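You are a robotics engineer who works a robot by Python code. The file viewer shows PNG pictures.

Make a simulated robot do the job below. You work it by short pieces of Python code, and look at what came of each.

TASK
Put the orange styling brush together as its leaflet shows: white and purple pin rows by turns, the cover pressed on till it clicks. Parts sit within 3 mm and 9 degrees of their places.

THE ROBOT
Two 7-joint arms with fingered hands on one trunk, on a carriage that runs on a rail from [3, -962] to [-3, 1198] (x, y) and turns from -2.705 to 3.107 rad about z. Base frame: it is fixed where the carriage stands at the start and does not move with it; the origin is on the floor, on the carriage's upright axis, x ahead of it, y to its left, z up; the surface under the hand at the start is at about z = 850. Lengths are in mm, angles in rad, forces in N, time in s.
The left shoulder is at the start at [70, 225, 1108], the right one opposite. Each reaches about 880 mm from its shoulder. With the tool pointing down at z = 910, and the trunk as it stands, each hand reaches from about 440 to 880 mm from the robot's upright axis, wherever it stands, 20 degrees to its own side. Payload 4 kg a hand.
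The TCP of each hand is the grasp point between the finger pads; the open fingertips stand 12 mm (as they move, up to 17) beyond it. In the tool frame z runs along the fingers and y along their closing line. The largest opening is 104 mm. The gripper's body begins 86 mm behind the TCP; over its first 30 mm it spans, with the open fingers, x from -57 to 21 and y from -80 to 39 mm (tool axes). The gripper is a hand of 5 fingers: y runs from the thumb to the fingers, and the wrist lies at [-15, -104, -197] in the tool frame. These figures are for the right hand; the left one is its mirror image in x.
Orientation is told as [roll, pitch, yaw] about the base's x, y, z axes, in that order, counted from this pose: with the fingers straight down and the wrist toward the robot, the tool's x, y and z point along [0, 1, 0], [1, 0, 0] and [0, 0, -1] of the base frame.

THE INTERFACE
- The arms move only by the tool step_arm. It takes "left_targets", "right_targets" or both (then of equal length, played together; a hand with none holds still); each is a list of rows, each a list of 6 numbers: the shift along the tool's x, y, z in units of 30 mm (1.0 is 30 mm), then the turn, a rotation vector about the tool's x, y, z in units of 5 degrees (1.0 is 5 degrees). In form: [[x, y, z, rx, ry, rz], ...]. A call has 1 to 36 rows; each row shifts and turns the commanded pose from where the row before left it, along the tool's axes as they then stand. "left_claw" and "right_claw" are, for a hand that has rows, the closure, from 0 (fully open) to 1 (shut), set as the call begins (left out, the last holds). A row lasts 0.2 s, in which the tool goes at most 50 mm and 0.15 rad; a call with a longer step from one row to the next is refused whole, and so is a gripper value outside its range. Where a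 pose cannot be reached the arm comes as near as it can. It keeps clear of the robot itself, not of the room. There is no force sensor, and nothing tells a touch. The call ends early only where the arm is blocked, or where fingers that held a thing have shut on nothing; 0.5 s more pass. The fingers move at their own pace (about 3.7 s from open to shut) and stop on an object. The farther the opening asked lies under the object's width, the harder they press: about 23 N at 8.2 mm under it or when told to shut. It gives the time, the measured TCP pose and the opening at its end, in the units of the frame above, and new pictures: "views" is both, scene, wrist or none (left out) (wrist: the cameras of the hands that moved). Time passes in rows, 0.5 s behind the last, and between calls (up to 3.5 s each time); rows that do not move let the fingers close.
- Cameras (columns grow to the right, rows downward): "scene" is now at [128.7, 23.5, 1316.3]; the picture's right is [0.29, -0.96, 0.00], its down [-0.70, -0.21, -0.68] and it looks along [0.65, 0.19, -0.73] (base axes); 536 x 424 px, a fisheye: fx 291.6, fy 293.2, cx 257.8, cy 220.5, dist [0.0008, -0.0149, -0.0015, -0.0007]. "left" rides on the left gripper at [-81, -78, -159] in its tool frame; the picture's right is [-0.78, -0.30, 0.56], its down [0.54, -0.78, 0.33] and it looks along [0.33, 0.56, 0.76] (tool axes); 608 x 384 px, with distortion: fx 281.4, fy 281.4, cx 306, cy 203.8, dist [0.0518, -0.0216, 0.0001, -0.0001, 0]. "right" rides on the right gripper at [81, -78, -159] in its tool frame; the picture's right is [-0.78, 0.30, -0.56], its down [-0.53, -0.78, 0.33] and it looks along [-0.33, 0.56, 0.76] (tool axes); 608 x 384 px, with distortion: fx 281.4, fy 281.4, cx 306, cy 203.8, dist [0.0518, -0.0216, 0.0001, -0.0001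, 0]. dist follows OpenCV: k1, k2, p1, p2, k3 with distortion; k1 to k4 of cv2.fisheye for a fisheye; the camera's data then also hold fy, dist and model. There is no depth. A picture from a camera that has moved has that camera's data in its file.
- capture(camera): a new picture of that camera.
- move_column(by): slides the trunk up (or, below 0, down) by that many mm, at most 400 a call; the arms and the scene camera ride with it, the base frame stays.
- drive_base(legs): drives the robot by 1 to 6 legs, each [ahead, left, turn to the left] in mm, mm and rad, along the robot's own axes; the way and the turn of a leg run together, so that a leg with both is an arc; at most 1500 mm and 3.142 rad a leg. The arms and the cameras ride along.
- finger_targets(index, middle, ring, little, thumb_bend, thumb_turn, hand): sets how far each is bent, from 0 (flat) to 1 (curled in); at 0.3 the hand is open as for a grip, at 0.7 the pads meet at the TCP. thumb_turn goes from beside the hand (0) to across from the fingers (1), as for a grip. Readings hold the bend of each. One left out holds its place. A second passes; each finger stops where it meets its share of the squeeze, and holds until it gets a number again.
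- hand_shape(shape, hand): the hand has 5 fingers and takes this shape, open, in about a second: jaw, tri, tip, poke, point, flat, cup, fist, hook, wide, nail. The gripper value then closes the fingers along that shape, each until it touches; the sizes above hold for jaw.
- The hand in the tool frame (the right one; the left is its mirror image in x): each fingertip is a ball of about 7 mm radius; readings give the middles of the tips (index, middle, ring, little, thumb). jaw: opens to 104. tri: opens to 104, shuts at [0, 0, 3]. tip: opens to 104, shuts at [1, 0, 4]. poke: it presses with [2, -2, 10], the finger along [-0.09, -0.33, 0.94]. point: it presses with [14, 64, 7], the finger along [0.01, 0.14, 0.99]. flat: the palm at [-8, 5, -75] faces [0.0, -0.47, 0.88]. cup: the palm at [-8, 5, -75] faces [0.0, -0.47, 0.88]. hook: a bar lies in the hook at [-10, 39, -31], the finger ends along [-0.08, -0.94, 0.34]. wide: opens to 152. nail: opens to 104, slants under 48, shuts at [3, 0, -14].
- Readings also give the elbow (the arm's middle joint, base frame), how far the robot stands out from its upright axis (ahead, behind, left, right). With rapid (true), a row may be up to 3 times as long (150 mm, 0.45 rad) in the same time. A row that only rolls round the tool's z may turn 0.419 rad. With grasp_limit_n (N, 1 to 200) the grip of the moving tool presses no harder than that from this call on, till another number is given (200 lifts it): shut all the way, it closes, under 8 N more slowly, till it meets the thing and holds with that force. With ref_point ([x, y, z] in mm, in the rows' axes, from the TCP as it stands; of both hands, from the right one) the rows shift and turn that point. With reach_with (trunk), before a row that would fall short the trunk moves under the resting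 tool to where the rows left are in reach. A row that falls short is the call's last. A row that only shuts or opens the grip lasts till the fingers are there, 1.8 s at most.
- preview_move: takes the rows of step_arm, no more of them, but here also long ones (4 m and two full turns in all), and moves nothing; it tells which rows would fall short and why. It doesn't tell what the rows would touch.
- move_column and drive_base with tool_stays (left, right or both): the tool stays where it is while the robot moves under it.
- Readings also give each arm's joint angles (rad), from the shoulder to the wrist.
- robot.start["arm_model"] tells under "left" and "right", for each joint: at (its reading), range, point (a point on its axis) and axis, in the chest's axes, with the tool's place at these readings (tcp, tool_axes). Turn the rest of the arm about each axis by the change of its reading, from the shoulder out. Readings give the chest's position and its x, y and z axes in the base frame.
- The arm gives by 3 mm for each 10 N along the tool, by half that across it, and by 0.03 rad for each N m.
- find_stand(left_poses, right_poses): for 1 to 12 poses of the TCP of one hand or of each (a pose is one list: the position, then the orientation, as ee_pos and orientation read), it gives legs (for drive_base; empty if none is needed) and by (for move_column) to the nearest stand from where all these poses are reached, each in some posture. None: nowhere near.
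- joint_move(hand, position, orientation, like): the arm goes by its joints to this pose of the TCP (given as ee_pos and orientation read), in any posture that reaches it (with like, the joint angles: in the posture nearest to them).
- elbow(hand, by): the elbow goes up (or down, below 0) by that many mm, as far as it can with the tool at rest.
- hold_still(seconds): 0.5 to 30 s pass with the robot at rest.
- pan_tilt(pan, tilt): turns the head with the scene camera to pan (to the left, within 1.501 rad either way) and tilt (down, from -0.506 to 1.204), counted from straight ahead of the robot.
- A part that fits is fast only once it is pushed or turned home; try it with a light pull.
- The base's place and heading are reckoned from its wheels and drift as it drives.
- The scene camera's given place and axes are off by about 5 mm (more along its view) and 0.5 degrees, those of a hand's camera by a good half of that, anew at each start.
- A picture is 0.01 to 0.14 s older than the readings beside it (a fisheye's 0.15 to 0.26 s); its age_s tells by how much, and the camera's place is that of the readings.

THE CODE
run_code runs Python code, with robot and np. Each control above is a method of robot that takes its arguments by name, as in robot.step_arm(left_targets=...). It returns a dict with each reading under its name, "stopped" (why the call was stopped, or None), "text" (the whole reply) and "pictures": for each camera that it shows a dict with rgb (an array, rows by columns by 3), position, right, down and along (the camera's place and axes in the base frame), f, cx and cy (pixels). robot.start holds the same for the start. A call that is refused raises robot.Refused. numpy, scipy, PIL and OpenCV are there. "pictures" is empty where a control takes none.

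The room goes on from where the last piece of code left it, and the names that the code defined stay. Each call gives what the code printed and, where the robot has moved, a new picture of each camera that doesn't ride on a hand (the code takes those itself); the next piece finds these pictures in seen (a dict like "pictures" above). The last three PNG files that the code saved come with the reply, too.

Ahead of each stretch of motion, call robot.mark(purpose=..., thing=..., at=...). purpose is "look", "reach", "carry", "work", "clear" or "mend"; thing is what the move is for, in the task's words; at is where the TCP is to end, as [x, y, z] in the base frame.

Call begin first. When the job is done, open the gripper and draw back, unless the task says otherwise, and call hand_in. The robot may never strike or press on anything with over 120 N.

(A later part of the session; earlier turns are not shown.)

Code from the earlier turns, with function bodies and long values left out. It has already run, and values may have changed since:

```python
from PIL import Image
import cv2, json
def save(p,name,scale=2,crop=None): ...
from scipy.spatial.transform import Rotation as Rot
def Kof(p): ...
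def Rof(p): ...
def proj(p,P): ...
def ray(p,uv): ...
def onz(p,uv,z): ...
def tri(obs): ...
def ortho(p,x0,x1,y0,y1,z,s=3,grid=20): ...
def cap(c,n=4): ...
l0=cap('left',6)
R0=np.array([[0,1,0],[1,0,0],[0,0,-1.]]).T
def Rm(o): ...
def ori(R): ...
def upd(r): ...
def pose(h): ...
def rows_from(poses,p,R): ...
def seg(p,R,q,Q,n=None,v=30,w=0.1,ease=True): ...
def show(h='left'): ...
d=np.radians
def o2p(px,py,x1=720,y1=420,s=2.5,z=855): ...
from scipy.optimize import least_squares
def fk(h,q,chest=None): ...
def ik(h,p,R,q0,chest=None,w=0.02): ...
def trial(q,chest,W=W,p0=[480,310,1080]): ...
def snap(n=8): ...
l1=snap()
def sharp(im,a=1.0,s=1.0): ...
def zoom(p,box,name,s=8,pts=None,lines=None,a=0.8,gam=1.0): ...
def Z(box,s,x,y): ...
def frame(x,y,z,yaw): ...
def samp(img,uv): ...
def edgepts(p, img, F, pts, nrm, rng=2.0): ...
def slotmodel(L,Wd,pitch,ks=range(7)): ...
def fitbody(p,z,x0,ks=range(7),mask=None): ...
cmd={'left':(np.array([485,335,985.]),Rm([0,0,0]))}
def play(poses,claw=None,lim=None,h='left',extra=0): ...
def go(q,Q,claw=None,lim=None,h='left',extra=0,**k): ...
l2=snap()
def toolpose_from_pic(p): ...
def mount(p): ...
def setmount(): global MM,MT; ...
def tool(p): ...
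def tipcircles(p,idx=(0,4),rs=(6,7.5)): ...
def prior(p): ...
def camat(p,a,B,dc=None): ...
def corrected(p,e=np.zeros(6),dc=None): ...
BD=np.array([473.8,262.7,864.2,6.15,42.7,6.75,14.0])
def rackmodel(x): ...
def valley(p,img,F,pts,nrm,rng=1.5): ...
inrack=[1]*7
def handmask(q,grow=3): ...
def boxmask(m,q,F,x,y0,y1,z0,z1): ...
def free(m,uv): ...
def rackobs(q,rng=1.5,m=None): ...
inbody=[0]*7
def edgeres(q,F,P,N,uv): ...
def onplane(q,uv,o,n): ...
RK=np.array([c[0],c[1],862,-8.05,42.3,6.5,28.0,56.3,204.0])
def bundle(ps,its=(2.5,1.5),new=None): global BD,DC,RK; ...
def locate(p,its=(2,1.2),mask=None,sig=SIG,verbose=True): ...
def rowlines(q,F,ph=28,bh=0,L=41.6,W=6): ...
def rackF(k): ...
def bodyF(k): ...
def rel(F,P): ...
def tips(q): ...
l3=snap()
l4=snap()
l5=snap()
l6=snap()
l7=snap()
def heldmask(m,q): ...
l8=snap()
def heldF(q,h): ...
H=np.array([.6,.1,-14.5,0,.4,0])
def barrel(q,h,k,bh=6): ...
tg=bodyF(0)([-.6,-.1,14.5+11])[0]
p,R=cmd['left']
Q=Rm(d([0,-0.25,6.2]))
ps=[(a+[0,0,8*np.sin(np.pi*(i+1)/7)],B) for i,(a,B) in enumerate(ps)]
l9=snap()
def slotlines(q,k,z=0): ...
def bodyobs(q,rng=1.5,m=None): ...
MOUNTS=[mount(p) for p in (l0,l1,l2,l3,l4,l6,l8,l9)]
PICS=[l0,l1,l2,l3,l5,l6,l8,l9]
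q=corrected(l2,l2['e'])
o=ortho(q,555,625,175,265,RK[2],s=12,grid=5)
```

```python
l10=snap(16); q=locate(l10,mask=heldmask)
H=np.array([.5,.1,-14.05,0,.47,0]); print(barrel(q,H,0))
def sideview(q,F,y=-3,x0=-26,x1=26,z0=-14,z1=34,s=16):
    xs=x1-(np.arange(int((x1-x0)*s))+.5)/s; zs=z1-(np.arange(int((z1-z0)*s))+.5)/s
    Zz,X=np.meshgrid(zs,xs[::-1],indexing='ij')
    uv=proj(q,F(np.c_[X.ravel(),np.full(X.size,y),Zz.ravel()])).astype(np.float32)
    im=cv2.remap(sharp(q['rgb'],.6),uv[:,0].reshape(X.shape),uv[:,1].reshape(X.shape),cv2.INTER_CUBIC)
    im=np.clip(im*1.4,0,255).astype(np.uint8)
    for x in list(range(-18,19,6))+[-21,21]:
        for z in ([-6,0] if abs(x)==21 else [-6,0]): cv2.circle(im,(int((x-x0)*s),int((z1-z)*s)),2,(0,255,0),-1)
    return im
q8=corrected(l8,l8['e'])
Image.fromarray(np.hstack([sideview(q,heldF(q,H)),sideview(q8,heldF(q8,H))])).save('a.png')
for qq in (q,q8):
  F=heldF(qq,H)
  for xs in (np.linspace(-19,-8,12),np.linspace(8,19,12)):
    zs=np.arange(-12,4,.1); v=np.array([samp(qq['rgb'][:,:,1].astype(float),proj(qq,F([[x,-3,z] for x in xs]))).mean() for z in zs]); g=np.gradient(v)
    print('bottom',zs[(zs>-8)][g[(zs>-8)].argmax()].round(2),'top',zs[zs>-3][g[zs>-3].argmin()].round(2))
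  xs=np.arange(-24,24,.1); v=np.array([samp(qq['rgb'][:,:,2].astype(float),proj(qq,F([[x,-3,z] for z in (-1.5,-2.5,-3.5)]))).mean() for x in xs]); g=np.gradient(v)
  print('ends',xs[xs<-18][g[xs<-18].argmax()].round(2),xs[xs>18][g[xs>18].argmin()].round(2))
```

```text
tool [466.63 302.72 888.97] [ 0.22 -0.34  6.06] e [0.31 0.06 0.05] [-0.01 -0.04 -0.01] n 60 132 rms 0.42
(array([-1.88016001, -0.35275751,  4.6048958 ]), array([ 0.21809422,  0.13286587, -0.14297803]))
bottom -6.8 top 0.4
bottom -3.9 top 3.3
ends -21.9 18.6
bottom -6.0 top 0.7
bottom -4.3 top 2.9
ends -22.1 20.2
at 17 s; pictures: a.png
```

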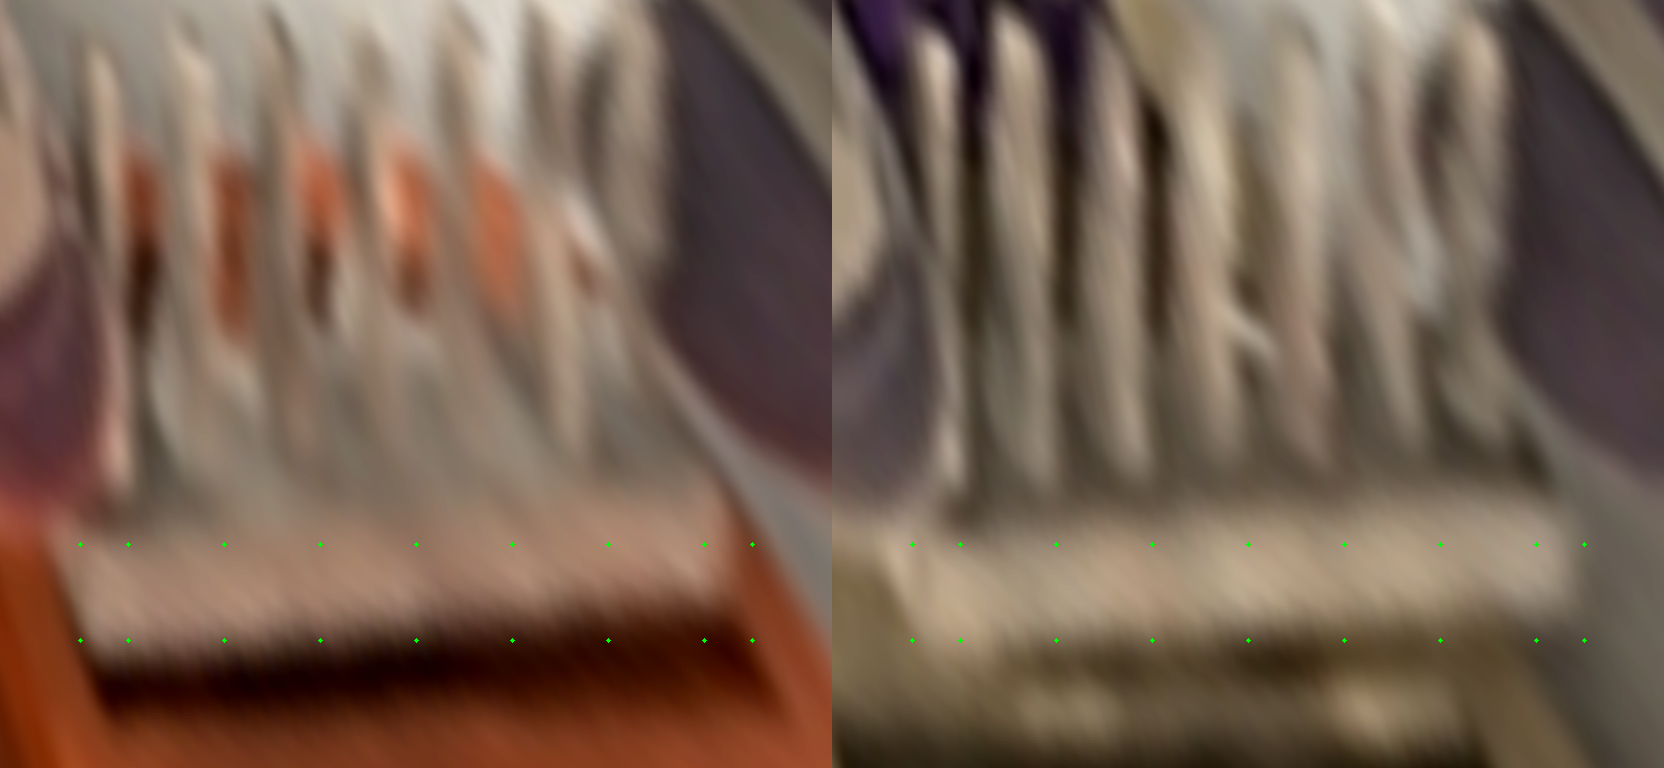

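```python
BH=7.0; BL=41.6
def barrel(q,h,k,bh=BH):
    F=heldF(q,h); E=rel(bodyF(k),F([[20,0,-bh],[-20,0,-bh],[0,0,20]]))
    c=(E[0]+E[1])/2
    return c.round(2), np.degrees(np.array([-(E[2,1]-c[1])/(20+bh),-(E[0,2]-E[1,2])/40,(E[0,1]-E[1,1])/40])).round(2)
def fitheld(q,h0,purple=False,verbose=True,bottom=True):
    h=np.array(h0,float); im=q['rgb'].astype(float); B=im[:,:,2]-(0.25*im[:,:,0] if purple else 0)
    for it,rng in enumerate((3,2,1.5)):
        F=heldF(q,h); obs=[]
        def add(img,pts,n,T,rng,w):
            ts=np.arange(-rng,rng+.01,.1); pts=np.array(pts,float); n=np.array(n,float)
            v=np.array([samp(img,proj(q,F(pts+t*n))).mean() for t in ts]); g=np.gradient(v); i=g.argmax()
            if 0<i<len(ts)-1: c=pts.mean(0); obs.append((c,np.array(T,float),proj(q,F(c+ts[i]*n))[0],w))
        for xc in (-16,-8,0,8,16):
            if bottom: add(B,[[xc+t,-3,-BH] for t in np.linspace(-3.5,3.5,8)],[0,0,1],[1,0,0],rng*1.3,1)
            add(im[:,:,0],[[xc+t,-3,0] for t in np.linspace(-3,3,8)],[0,0,-1],[1,0,0],rng*1.3,.1 if purple else .5)
        add(B,[[BL/2,-3,z] for z in (-2,-3,-4,-5)],[-1,0,0],[0,0,1],rng*.8,1)
        add(B,[[-BL/2,y,-BH] for y in (-2,-1.5,-1,-.5)],[1,0,0],[0,1,0],rng*.8,1)
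        def f(x):
            hh=h.copy(); hh[[0,1,5]]=x; F=heldF(q,hh); o=[]
            for c,T,uv,w in obs:
                a,b=proj(q,F([c,c+T])); t=(b-a)/np.linalg.norm(b-a); e=uv-a; o.append(w*(e[0]*t[1]-e[1]*t[0]))
            return np.r_[o,(x-np.array(h0)[[0,1,5]])*.03]
        s=least_squares(f,h[[0,1,5]],loss='soft_l1',f_scale=.3); h[[0,1,5]]=s.x
    if verbose: print('held',h.round(2),'res',s.fun[:-3].round(1))
    return h
def correct(q,h,k,z,n=2,gain=1.0,rollfix=False):
    c,a=barrel(q,h,k); Rb=Rot.from_euler('z',BD[3],degrees=True)
    dR=Rot.from_rotvec(Rb.apply(d([-a[0] if rollfix else 0,-a[1],-a[2]]))).as_matrix()
    cw=bodyF(k)(c)[0]; t=q['tool'][0]
    dv=Rb.apply([-c[0]*gain,-c[1]*gain,z-c[2]])+(cw+dR@(t-cw)-t)
    p,R=cmd['left']; return seg(p,R,p+dv,dR@R,n=n,ease=False)
def lookrow(k,purple=False,name='a.png',fit=True,**kw):
    global H,q,last
    last=snap(12); q=locate(last,mask=heldmask)
    if fit: H=fitheld(q,H,purple,**kw)
    print('bar vs slot',barrel(q,H,k),'vis-cmd',(q['tool'][0]-cmd['left'][0]).round(2))
    box=(280,210,360,305)
    Image.fromarray(np.hstack([zoom(q,box,None,s=10,gam=.75),zoom(q,box,None,s=10,gam=.75,lines=rowlines(q,heldF(q,H),ph=20 if purple else 28,bh=BH,L=BL)+slotlines(q,k))])).save(name)
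H=fitheld(q,H); print(barrel(q,H,0))
play(correct(q,H,0,1.5),extra=1)
lookrow(0)
```

```text
held [  0.97   0.82 -14.05   0.     0.47   2.34] res [-0.1  0.1 -0.1  0.4 -0.  -0.1  0.1 -0.1  0.1  0.1 -0.2  0.1]
(array([-1.41,  0.37,  3.61]), array([0.21, 0.12, 2.19]))
t 18.2 stop None pos [470.1, 303.8, 887.0] err [0.2, 0.5, -0.0] [-0.11, -0.04, -0.06] gap 34.0 tips [[-0.3, 24.1, 4.2], [-0.1, -25.1, 3.0]]
  !! left joints allow a turn about the tool's z of [3.84, -1.92]
tool [468.89 303.72 886.26] [-0.18 -0.48  4.06] e [-0.71  0.38 -0.66] [-0.    0.01  0.11] n 68 144 rms 0.45
held [  0.49   0.94 -14.05   0.     0.47   2.66] res [ 0.   0.  -0.   0.4 -0.1 -0.  -0.1  0.2 -0.1  0.   0.2 -0.1]
bar vs slot (array([0.55, 1.06, 0.89]), array([-0.19, -0.  ,  0.51])) vis-cmd [-1.04  0.39 -0.79]
at 18 s; pictures: scene, a.png
```

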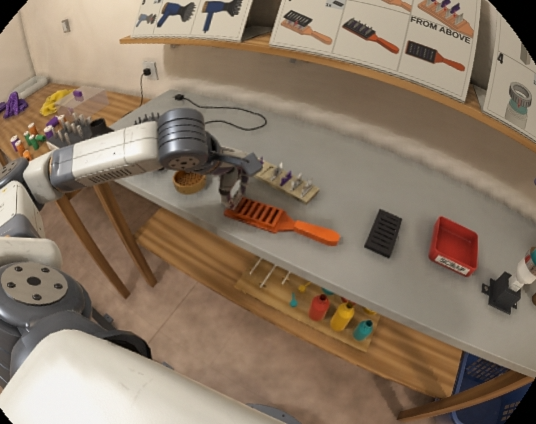

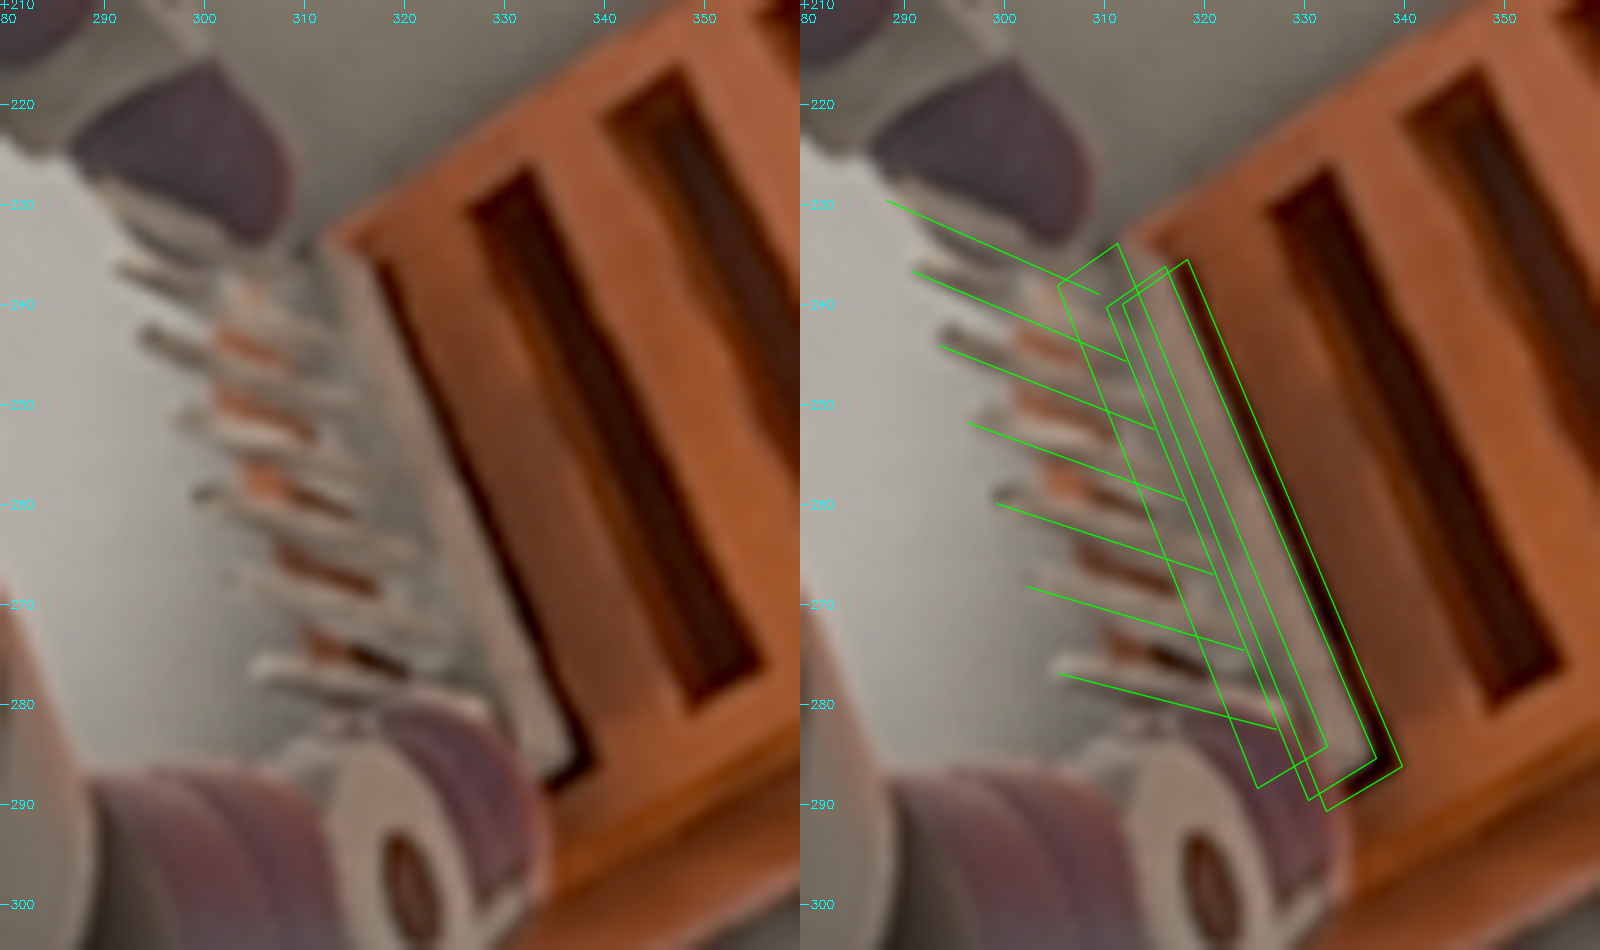

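```python
H[0]=0.75
play(correct(q,H,0,0.6,n=1),extra=1)
lookrow(0)
```

```text
t 18.7 stop None pos [468.5, 302.1, 885.9] err [-0.7, -0.1, -0.9] [-0.17, -0.1, -0.01] gap 34.0 tips [[-0.3, 24.1, 4.2], [-0.1, -25.1, 3.0]]
  !! left joints allow a turn about the tool's z of [3.84, -1.92]
tool [468.93 303.09 886.18] [-0.2  -0.52  3.63] e [ 0.63  1.06 -0.01] [-0.   -0.03  0.16] n 70 144 rms 0.48
held [  0.6    0.96 -14.05   0.     0.47   2.21] res [ 0.  -0.1 -0.1  0.4 -0.  -0.1  0.   0.2  0.   0.2 -0.3  0.1]
bar vs slot (array([0.66, 0.44, 0.82]), array([-0.21, -0.04, -0.36])) vis-cmd [-0.3   0.89 -0.58]
at 19 s; pictures: scene, a.png
```

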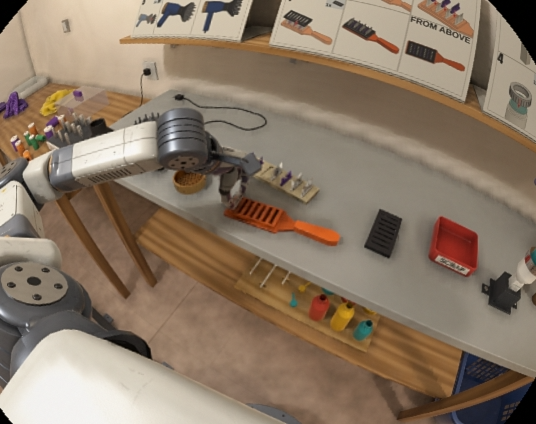

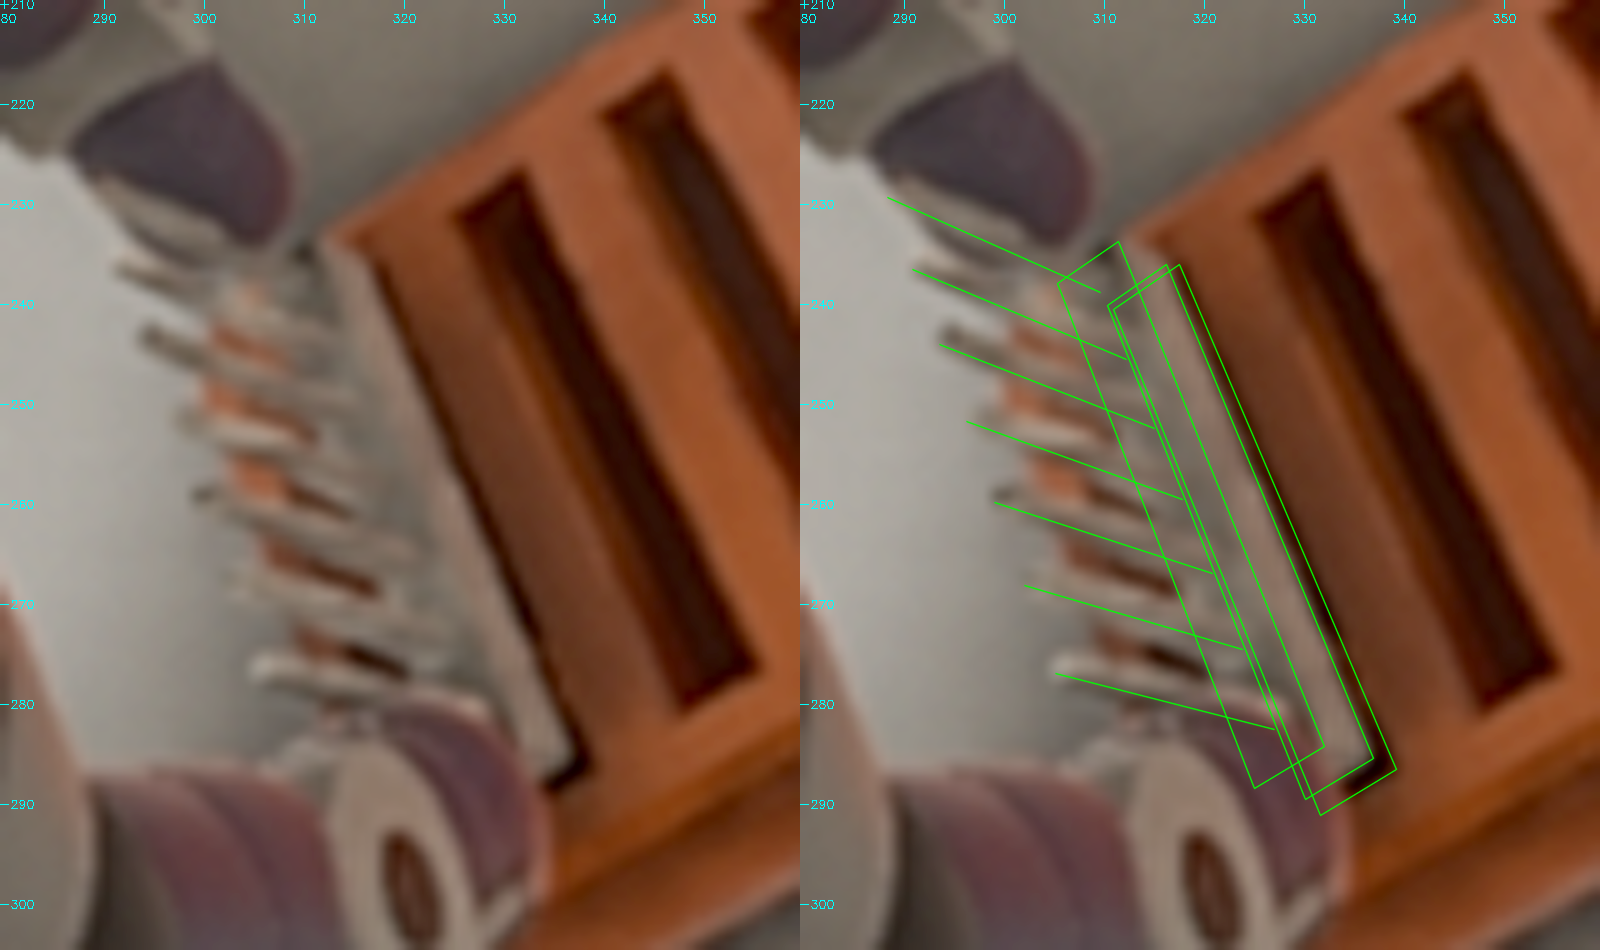

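```python
H[0]=0.7; H[5]=2.45
play(correct(q,H,0,0.2,n=1),extra=1)
lookrow(0)
```

```text
t 19.2 stop None pos [468.1, 301.7, 885.7] err [-0.4, 0.0, -0.4] [-0.22, -0.2, -0.19] gap 34.0 tips [[-0.3, 24.1, 4.2], [-0.1, -25.1, 3.0]]
  !! left joints allow a turn about the tool's z of [3.84, -1.92]
tool [467.84 302.46 885.59] [-0.23 -0.51  3.44] e [-0.16  0.11 -0.4 ] [0.   0.01 0.  ] n 66 144 rms 0.42
held [  0.89   1.05 -14.05   0.     0.47   2.15] res [-0.  -0.1  0.   0.3  0.  -0.5 -0.   0.5  0.1  0.2 -0.4  0.1]
bar vs slot (array([-0.21, -0.01,  0.23]), array([-0.24, -0.03, -0.62])) vis-cmd [-0.7   0.78 -0.55]
at 19 s; pictures: scene, a.png
```

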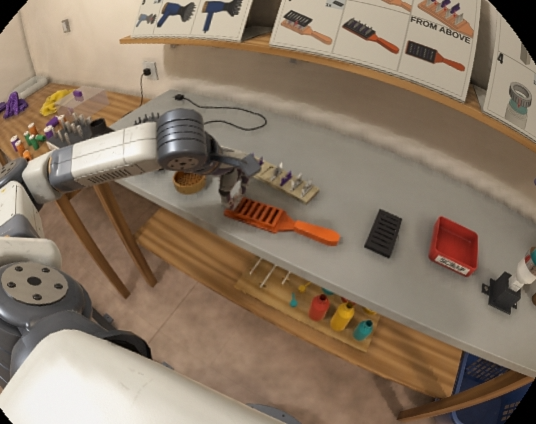

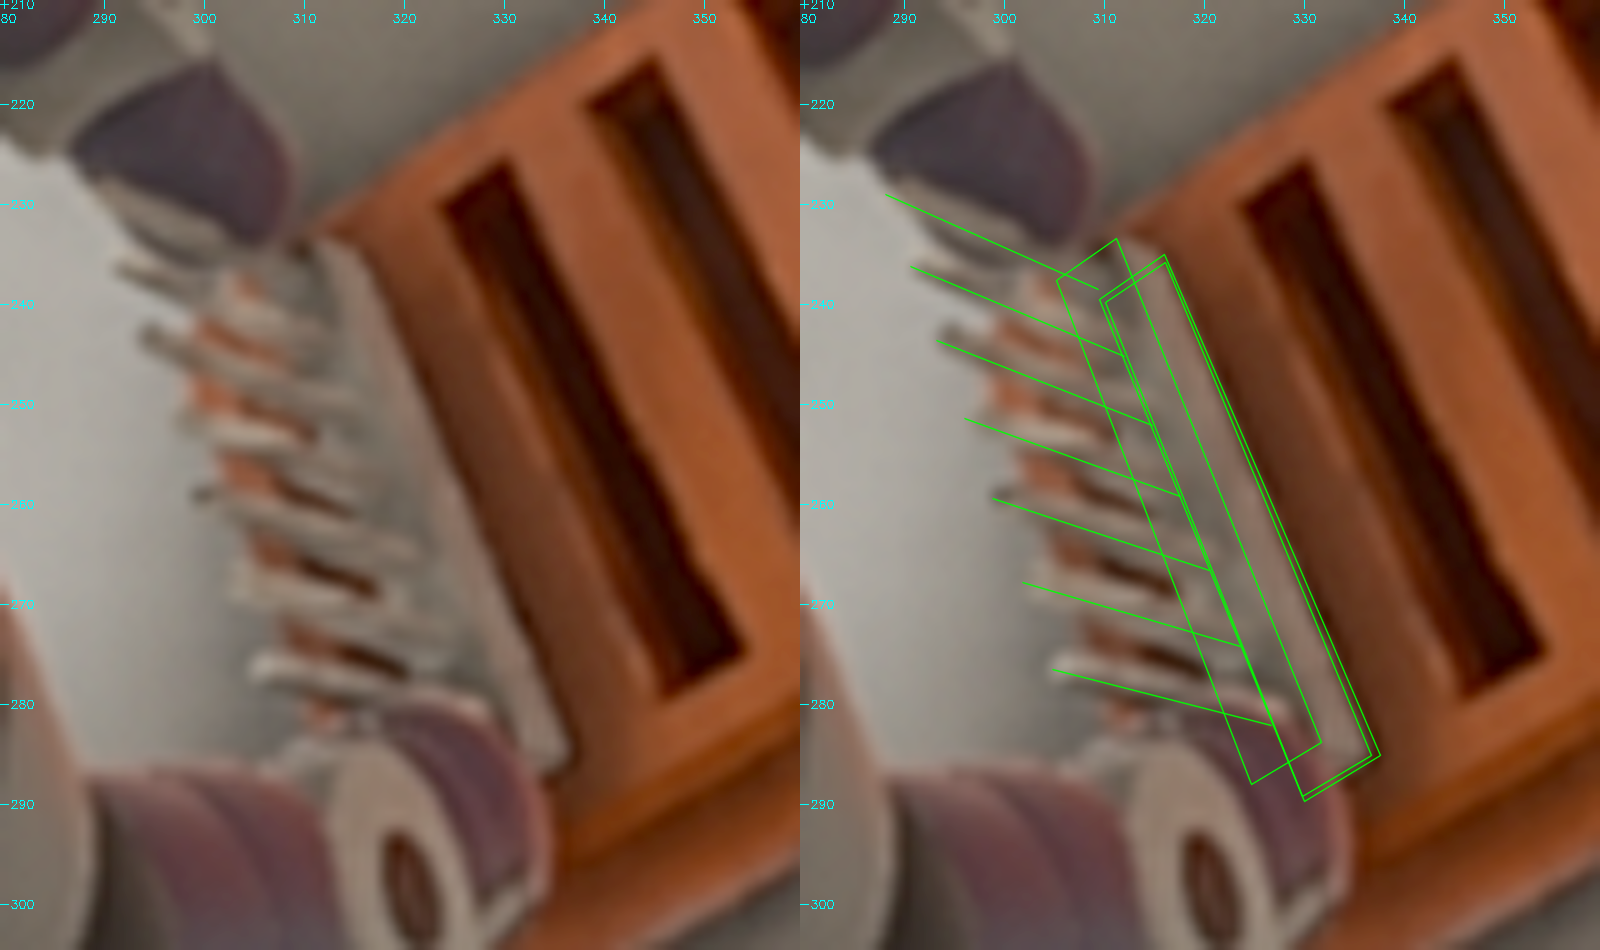

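```python
H[5]=2.35
play(correct(q,H,0,-2.8,n=2),extra=1)
lookrow(0,fit=False)
```

```text
t 19.9 stop None pos [469.2, 301.0, 882.7] err [0.4, -0.7, -0.4] [-0.22, -0.17, -0.1] gap 34.1 tips [[-0.3, 24.1, 4.2], [-0.1, -25.1, 3.0]]
  !! left joints allow a turn about the tool's z of [3.84, -1.92]
tool [467.75 302.05 882.96] [-0.2  -0.51  3.9 ] e [-0.79  0.95  0.01] [ 0.   -0.03 -0.02] n 68 144 rms 0.51
bar vs slot (array([-0.34, -0.38, -2.4 ]), array([-0.21, -0.04,  0.04])) vis-cmd [-1.02  0.35 -0.15]
at 20 s; pictures: scene, a.png
```

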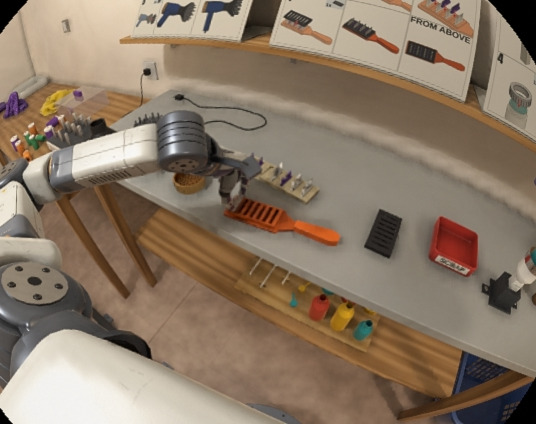

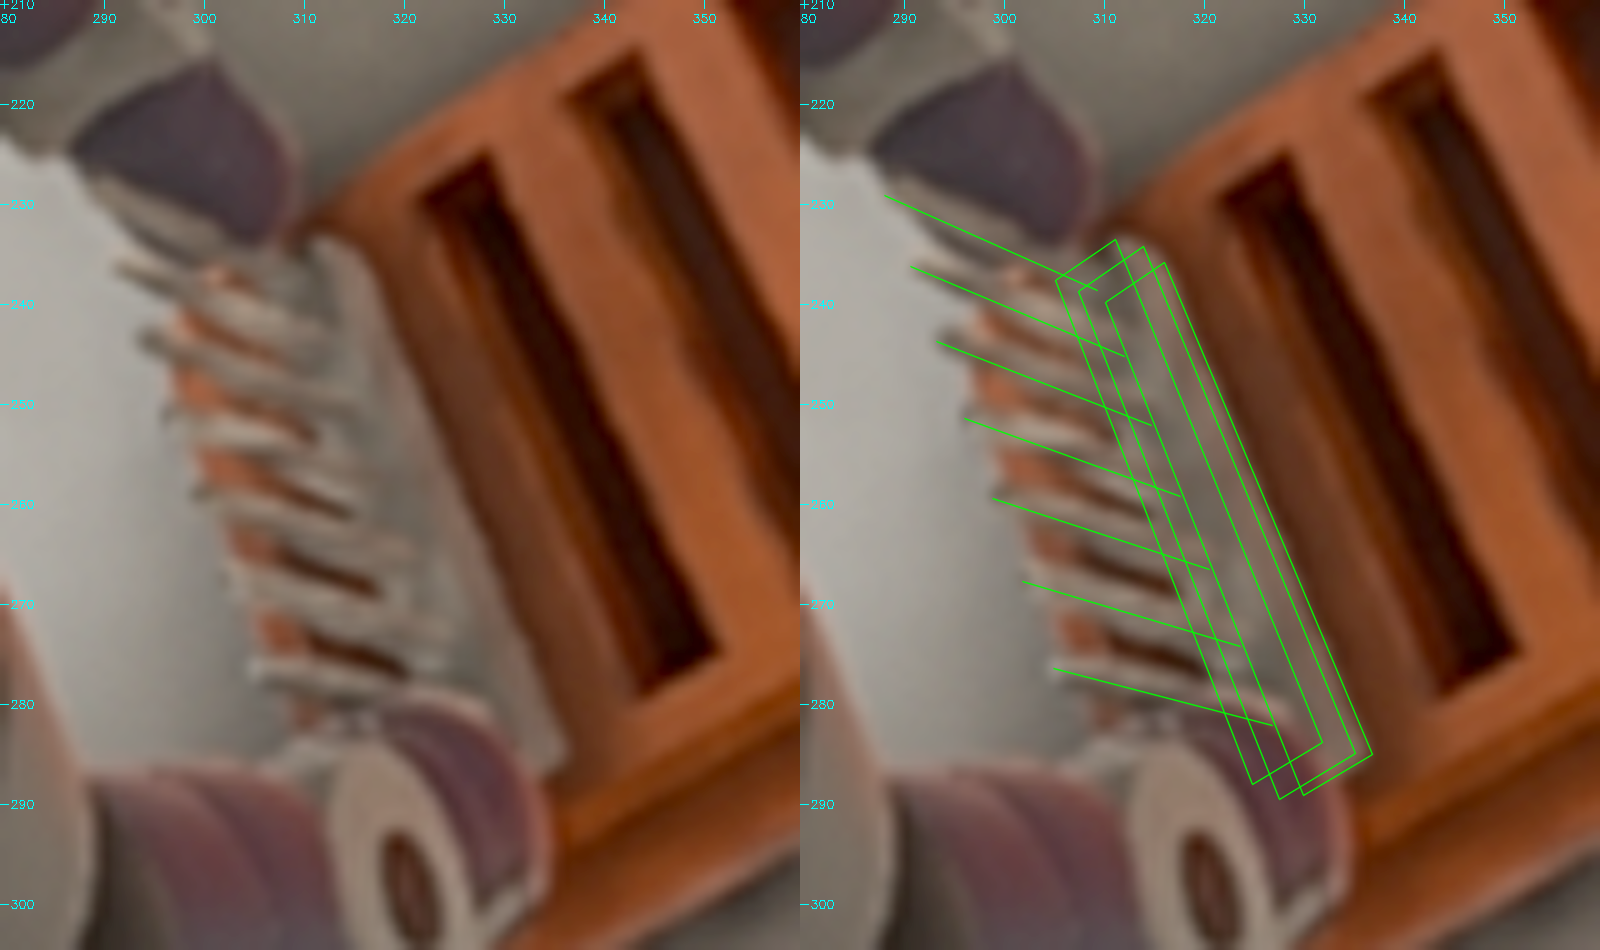

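```python
PROUD=2.1
def rowlines(q,F,ph=28,bh=0,L=41.6,W=6):
    Ls=[proj(q,F([[x,0,0],[x,0,ph-1.3-PROUD]])) for x in range(-18,19,6)]
    for z in ([0,-bh] if bh else [0]): Ls.append(proj(q,F([[a*L/2,b*W/2,z] for a,b in[(1,1),(1,-1),(-1,-1),(-1,1),(1,1)]])))
    return Ls
BL=41.2
H=fitheld(q,[-.1,.05,-14.05+PROUD,0,.47,2.35]); print(barrel(q,H,0))
ps=correct(q,H,0,0.4,n=2); ps[0]=(np.r_[cmd['left'][0][:2]*.7+ps[1][0][:2]*.3,ps[1][0][2]+.3],ps[0][1])
play(ps,extra=1)
lookrow(0)
```

```text
held [ -0.06   0.12 -11.95   0.     0.47   2.02] res [ 0.  -0.2  0.   0.   0.1  0.1  0.3 -0.6  0.2]
(array([-1.34, -1.26, -0.31]), array([-0.21, -0.04, -0.3 ]))
t 20.6 stop None pos [469.8, 302.4, 884.9] err [-0.2, -0.7, 1.1] [-0.21, -0.22, 0.17] gap 34.0 tips [[-0.3, 24.1, 4.2], [-0.1, -25.1, 3.0]]
  !! left joints allow a turn about the tool's z of [3.84, -1.92]
tool [468.65 302.45 883.36] [-0.19 -0.43  4.32] e [-0.99  0.08 -0.79] [ 0.02  0.06 -0.19] n 68 144 rms 0.5
held [  0.07   0.12 -11.95   0.     0.47   2.17] res [-0.  -0.1  0.   0.1  0.1  0.1  0.2 -0.5  0.2]
bar vs slot (array([-0.31, -0.97,  0.09]), array([-0.19,  0.05,  0.28])) vis-cmd [-1.32 -0.66 -0.46]
at 21 s; pictures: scene, a.png
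```

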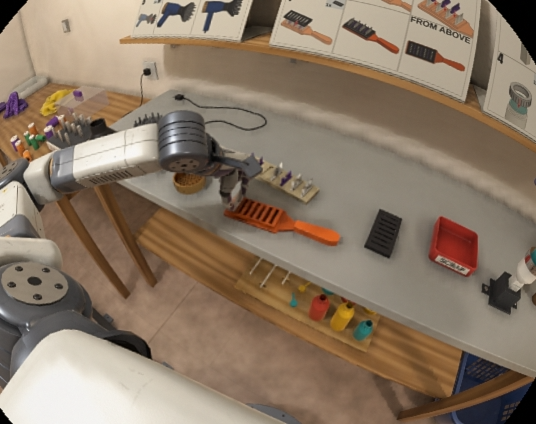

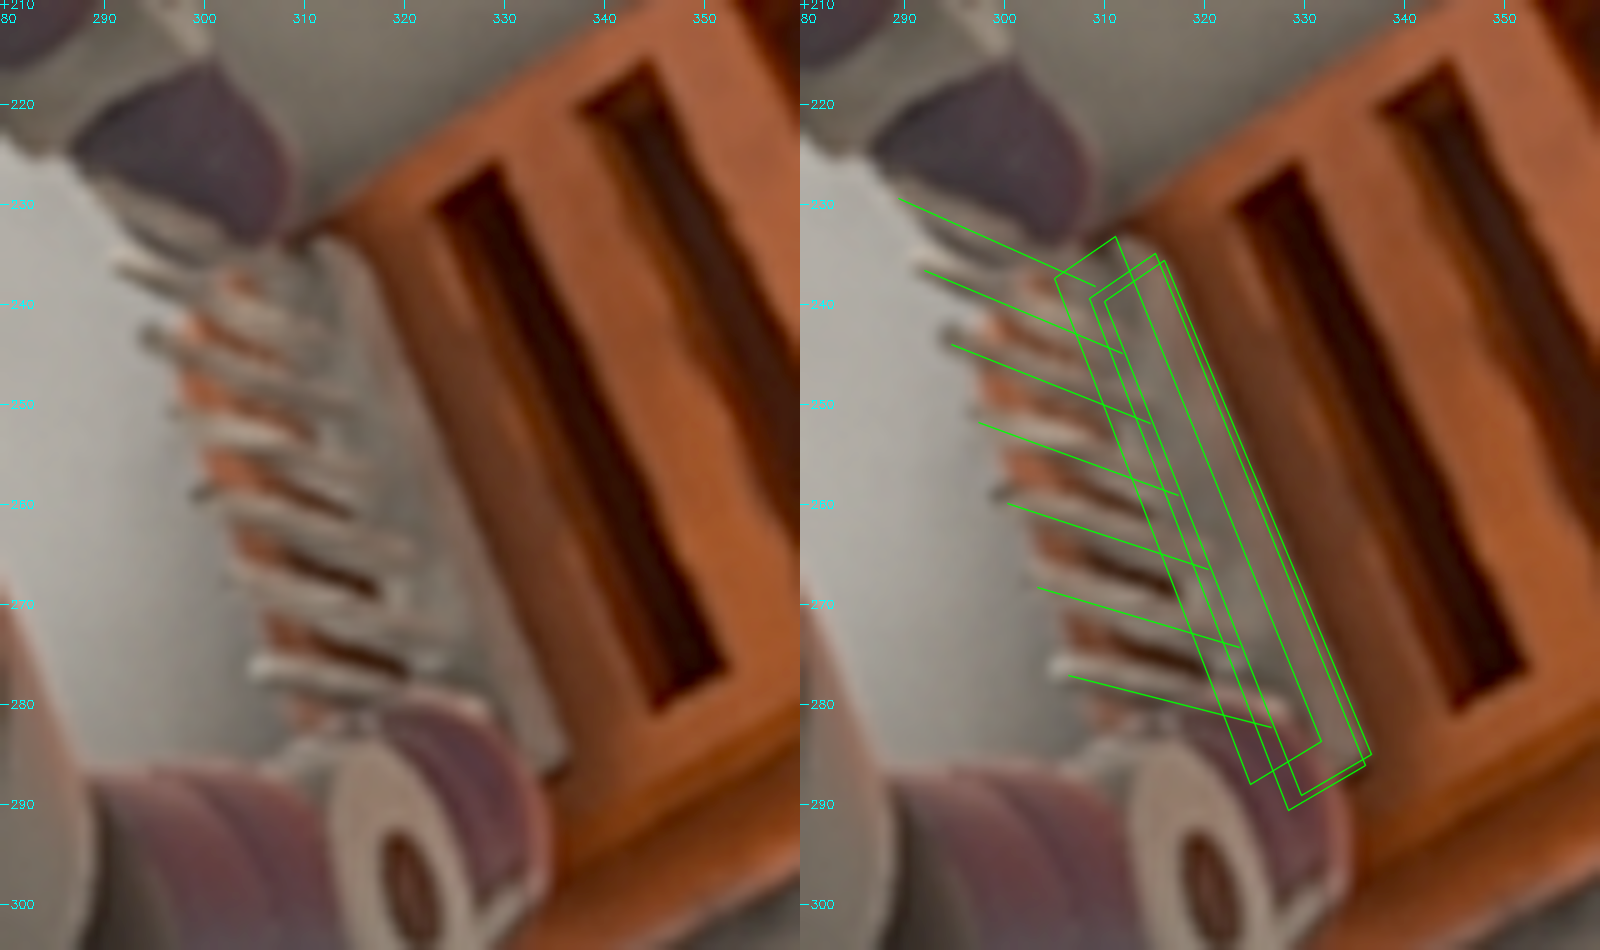

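```python
play(correct(q,H,0,0.1,n=1),extra=1)
lookrow(0)
```

```text
t 21.1 stop None pos [469.8, 303.9, 884.0] err [-0.4, -0.2, 0.2] [-0.15, -0.27, -0.12] gap 34.0 tips [[-0.3, 24.1, 4.2], [-0.1, -25.1, 3.0]]
  !! left joints allow a turn about the tool's z of [3.84, -1.92]
tool [469.24 303.69 883.57] [-0.21 -0.55  4.07] e [-0.39  0.04 -0.07] [-0.01 -0.01  0.09] n 60 144 rms 0.45
held [ -0.1    0.15 -11.95   0.     0.47   2.12] res [-0.  -0.2 -0.   0.4 -0.   0.   0.   0.1  0.2 -0.5  0.2]
bar vs slot (array([0.27, 0.23, 0.3 ]), array([-0.23, -0.07, -0.02])) vis-cmd [-0.93 -0.41 -0.26]
at 21 s; pictures: scene, a.png
```

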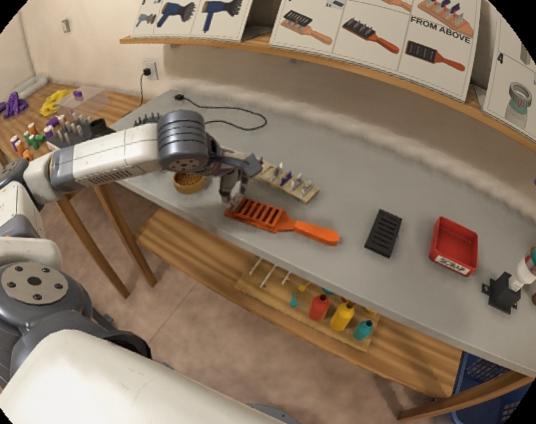

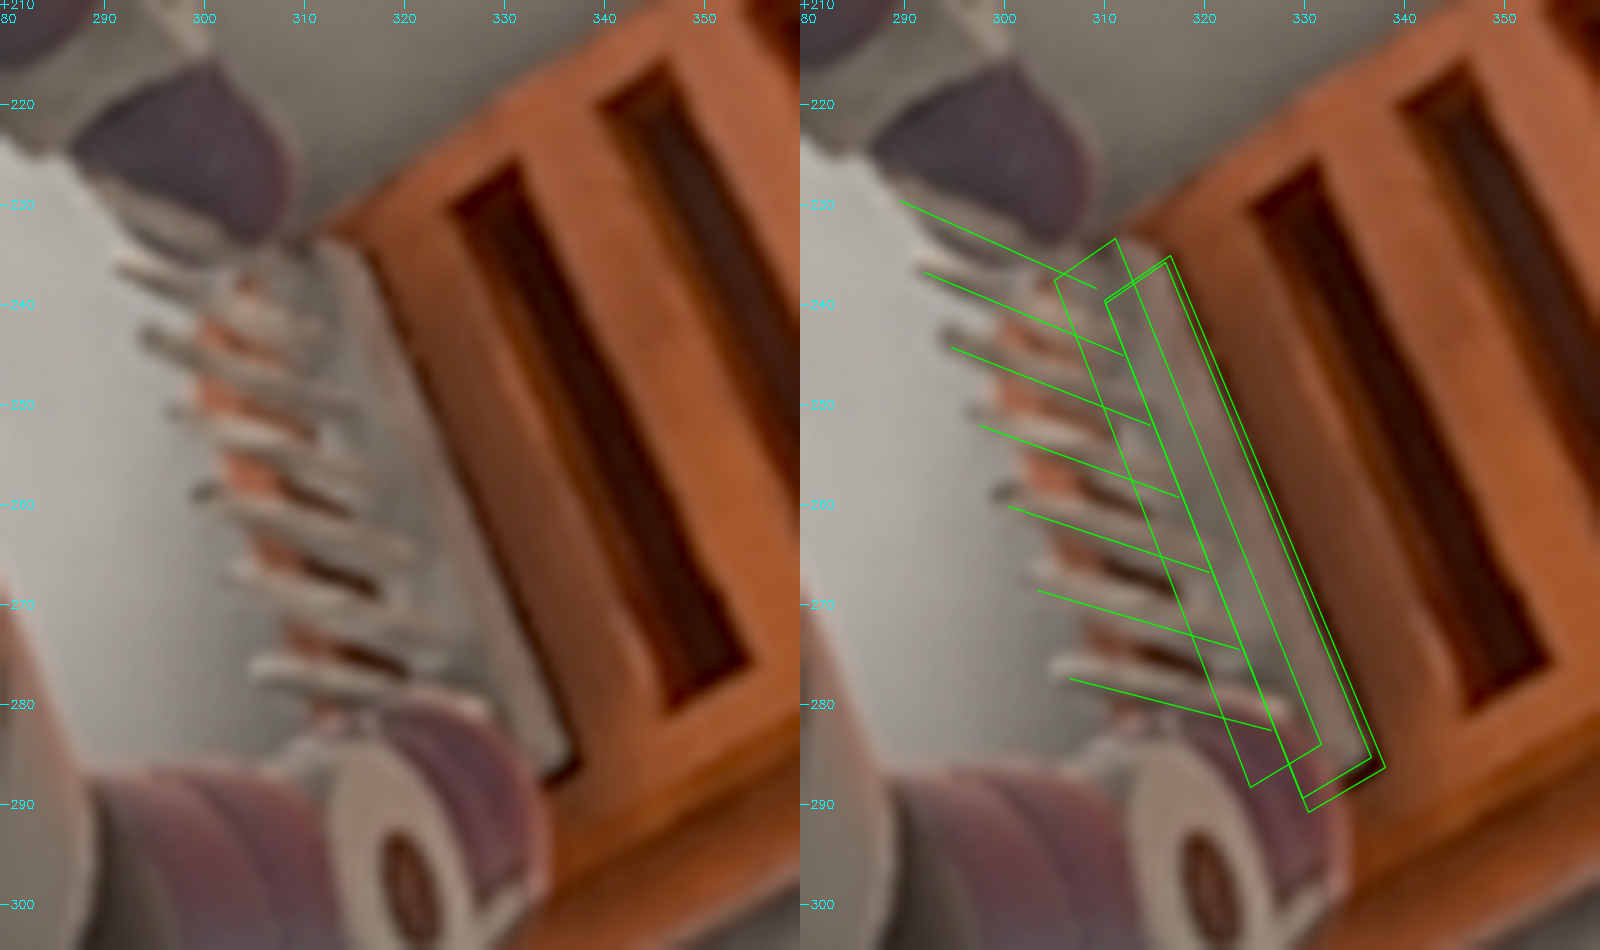

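```python
play(correct(q,H,0,-2.8,n=2,gain=.6),extra=1)
lookrow(0,fit=False)
```

```text
t 21.8 stop None pos [470.2, 304.3, 881.5] err [0.2, 0.4, 0.8] [-0.04, -0.22, -0.14] gap 34.0 tips [[-0.3, 24.1, 4.2], [-0.1, -25.1, 3.0]]
  !! left joints allow a turn about the tool's z of [3.84, -1.92]
tool [469.21 303.95 881.02] [-0.2  -0.51  4.  ] e [-0.7   0.69  0.01] [-0.02 -0.04  0.01] n 69 144 rms 0.45
bar vs slot (array([ 0.26,  0.49, -2.24]), array([-0.21, -0.03, -0.09])) vis-cmd [-0.83 -0.    0.29]
at 22 s; pictures: scene, a.png
```

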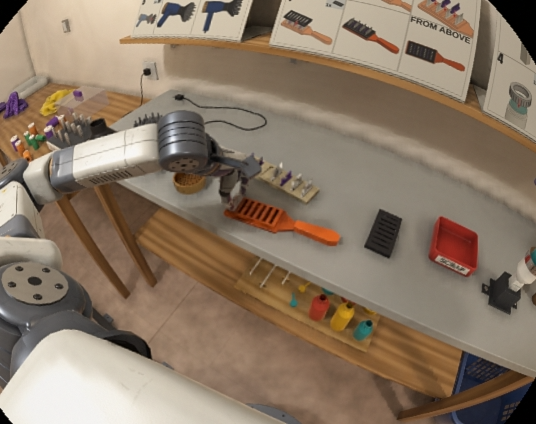

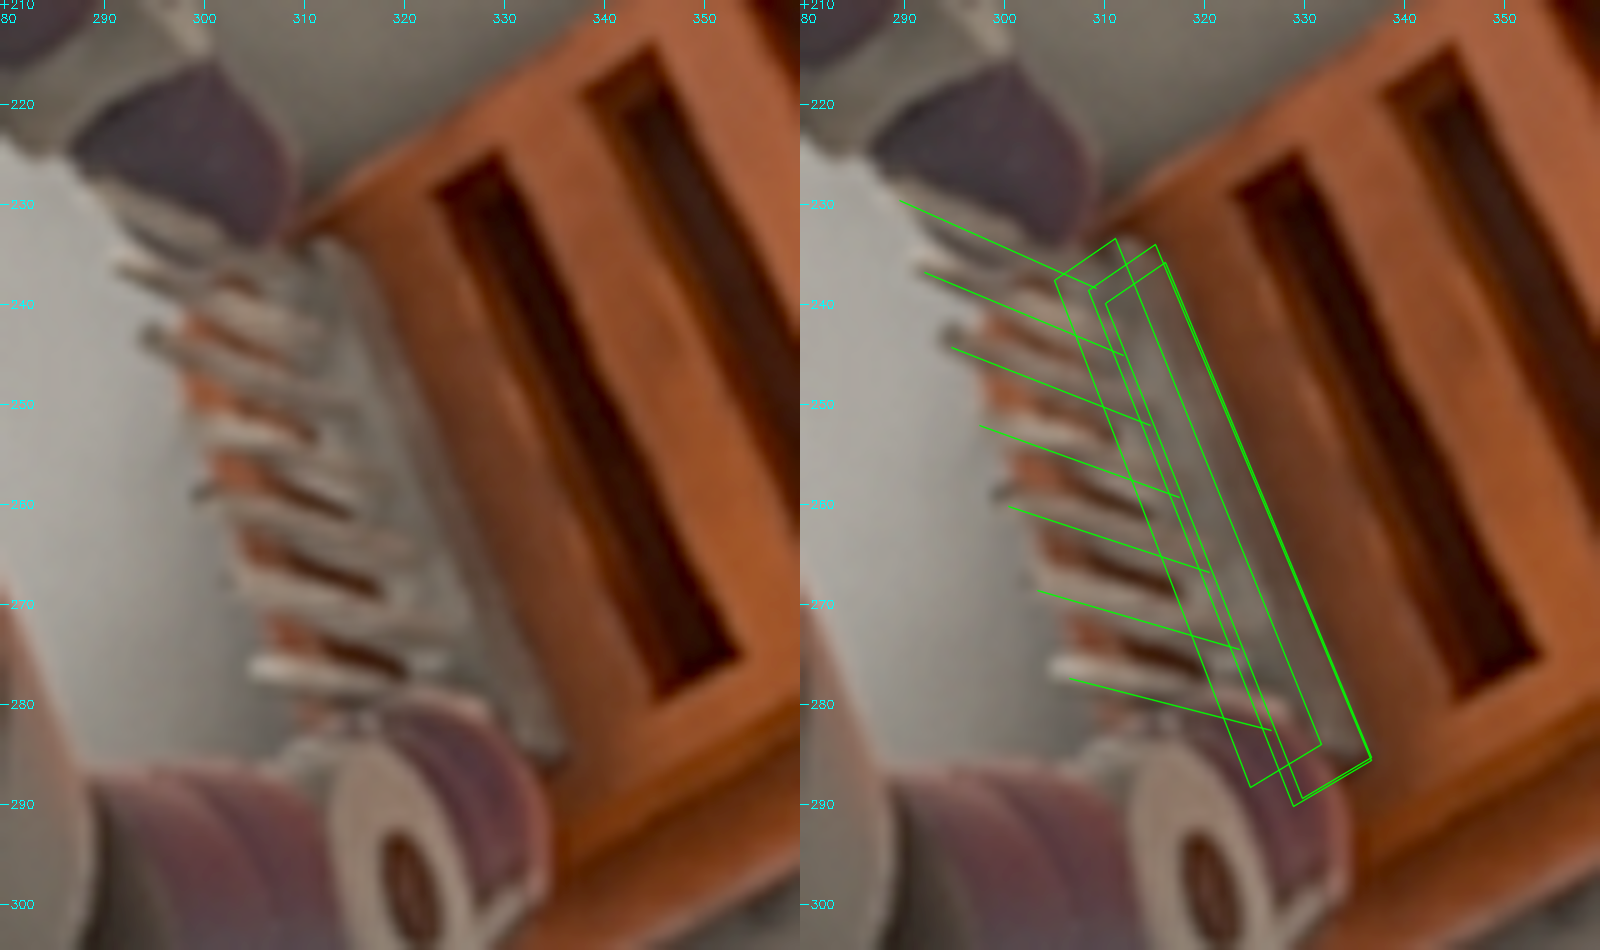

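```python
play(correct(q,H,0,-7.0,n=2,gain=.6),extra=1)
lookrow(0,fit=False)
```

```text
t 22.5 stop None pos [469.8, 303.3, 877.0] err [-0.1, -0.3, 1.0] [-0.14, -0.37, -0.23] gap 34.2 tips [[-0.3, 24.1, 4.2], [-0.1, -25.1, 3.0]]
  !! left joints allow a turn about the tool's z of [3.84, -1.92]
tool [468.31 303.44 875.9 ] [-0.19 -0.53  3.99] e [-1.24  0.48 -0.21] [-0.01 -0.    0.02] n 63 144 rms 0.5
bar vs slot (array([-0.68,  0.08, -7.37]), array([-0.21, -0.05, -0.1 ])) vis-cmd [-1.62 -0.2  -0.07]
at 23 s; pictures: scene, a.png
```

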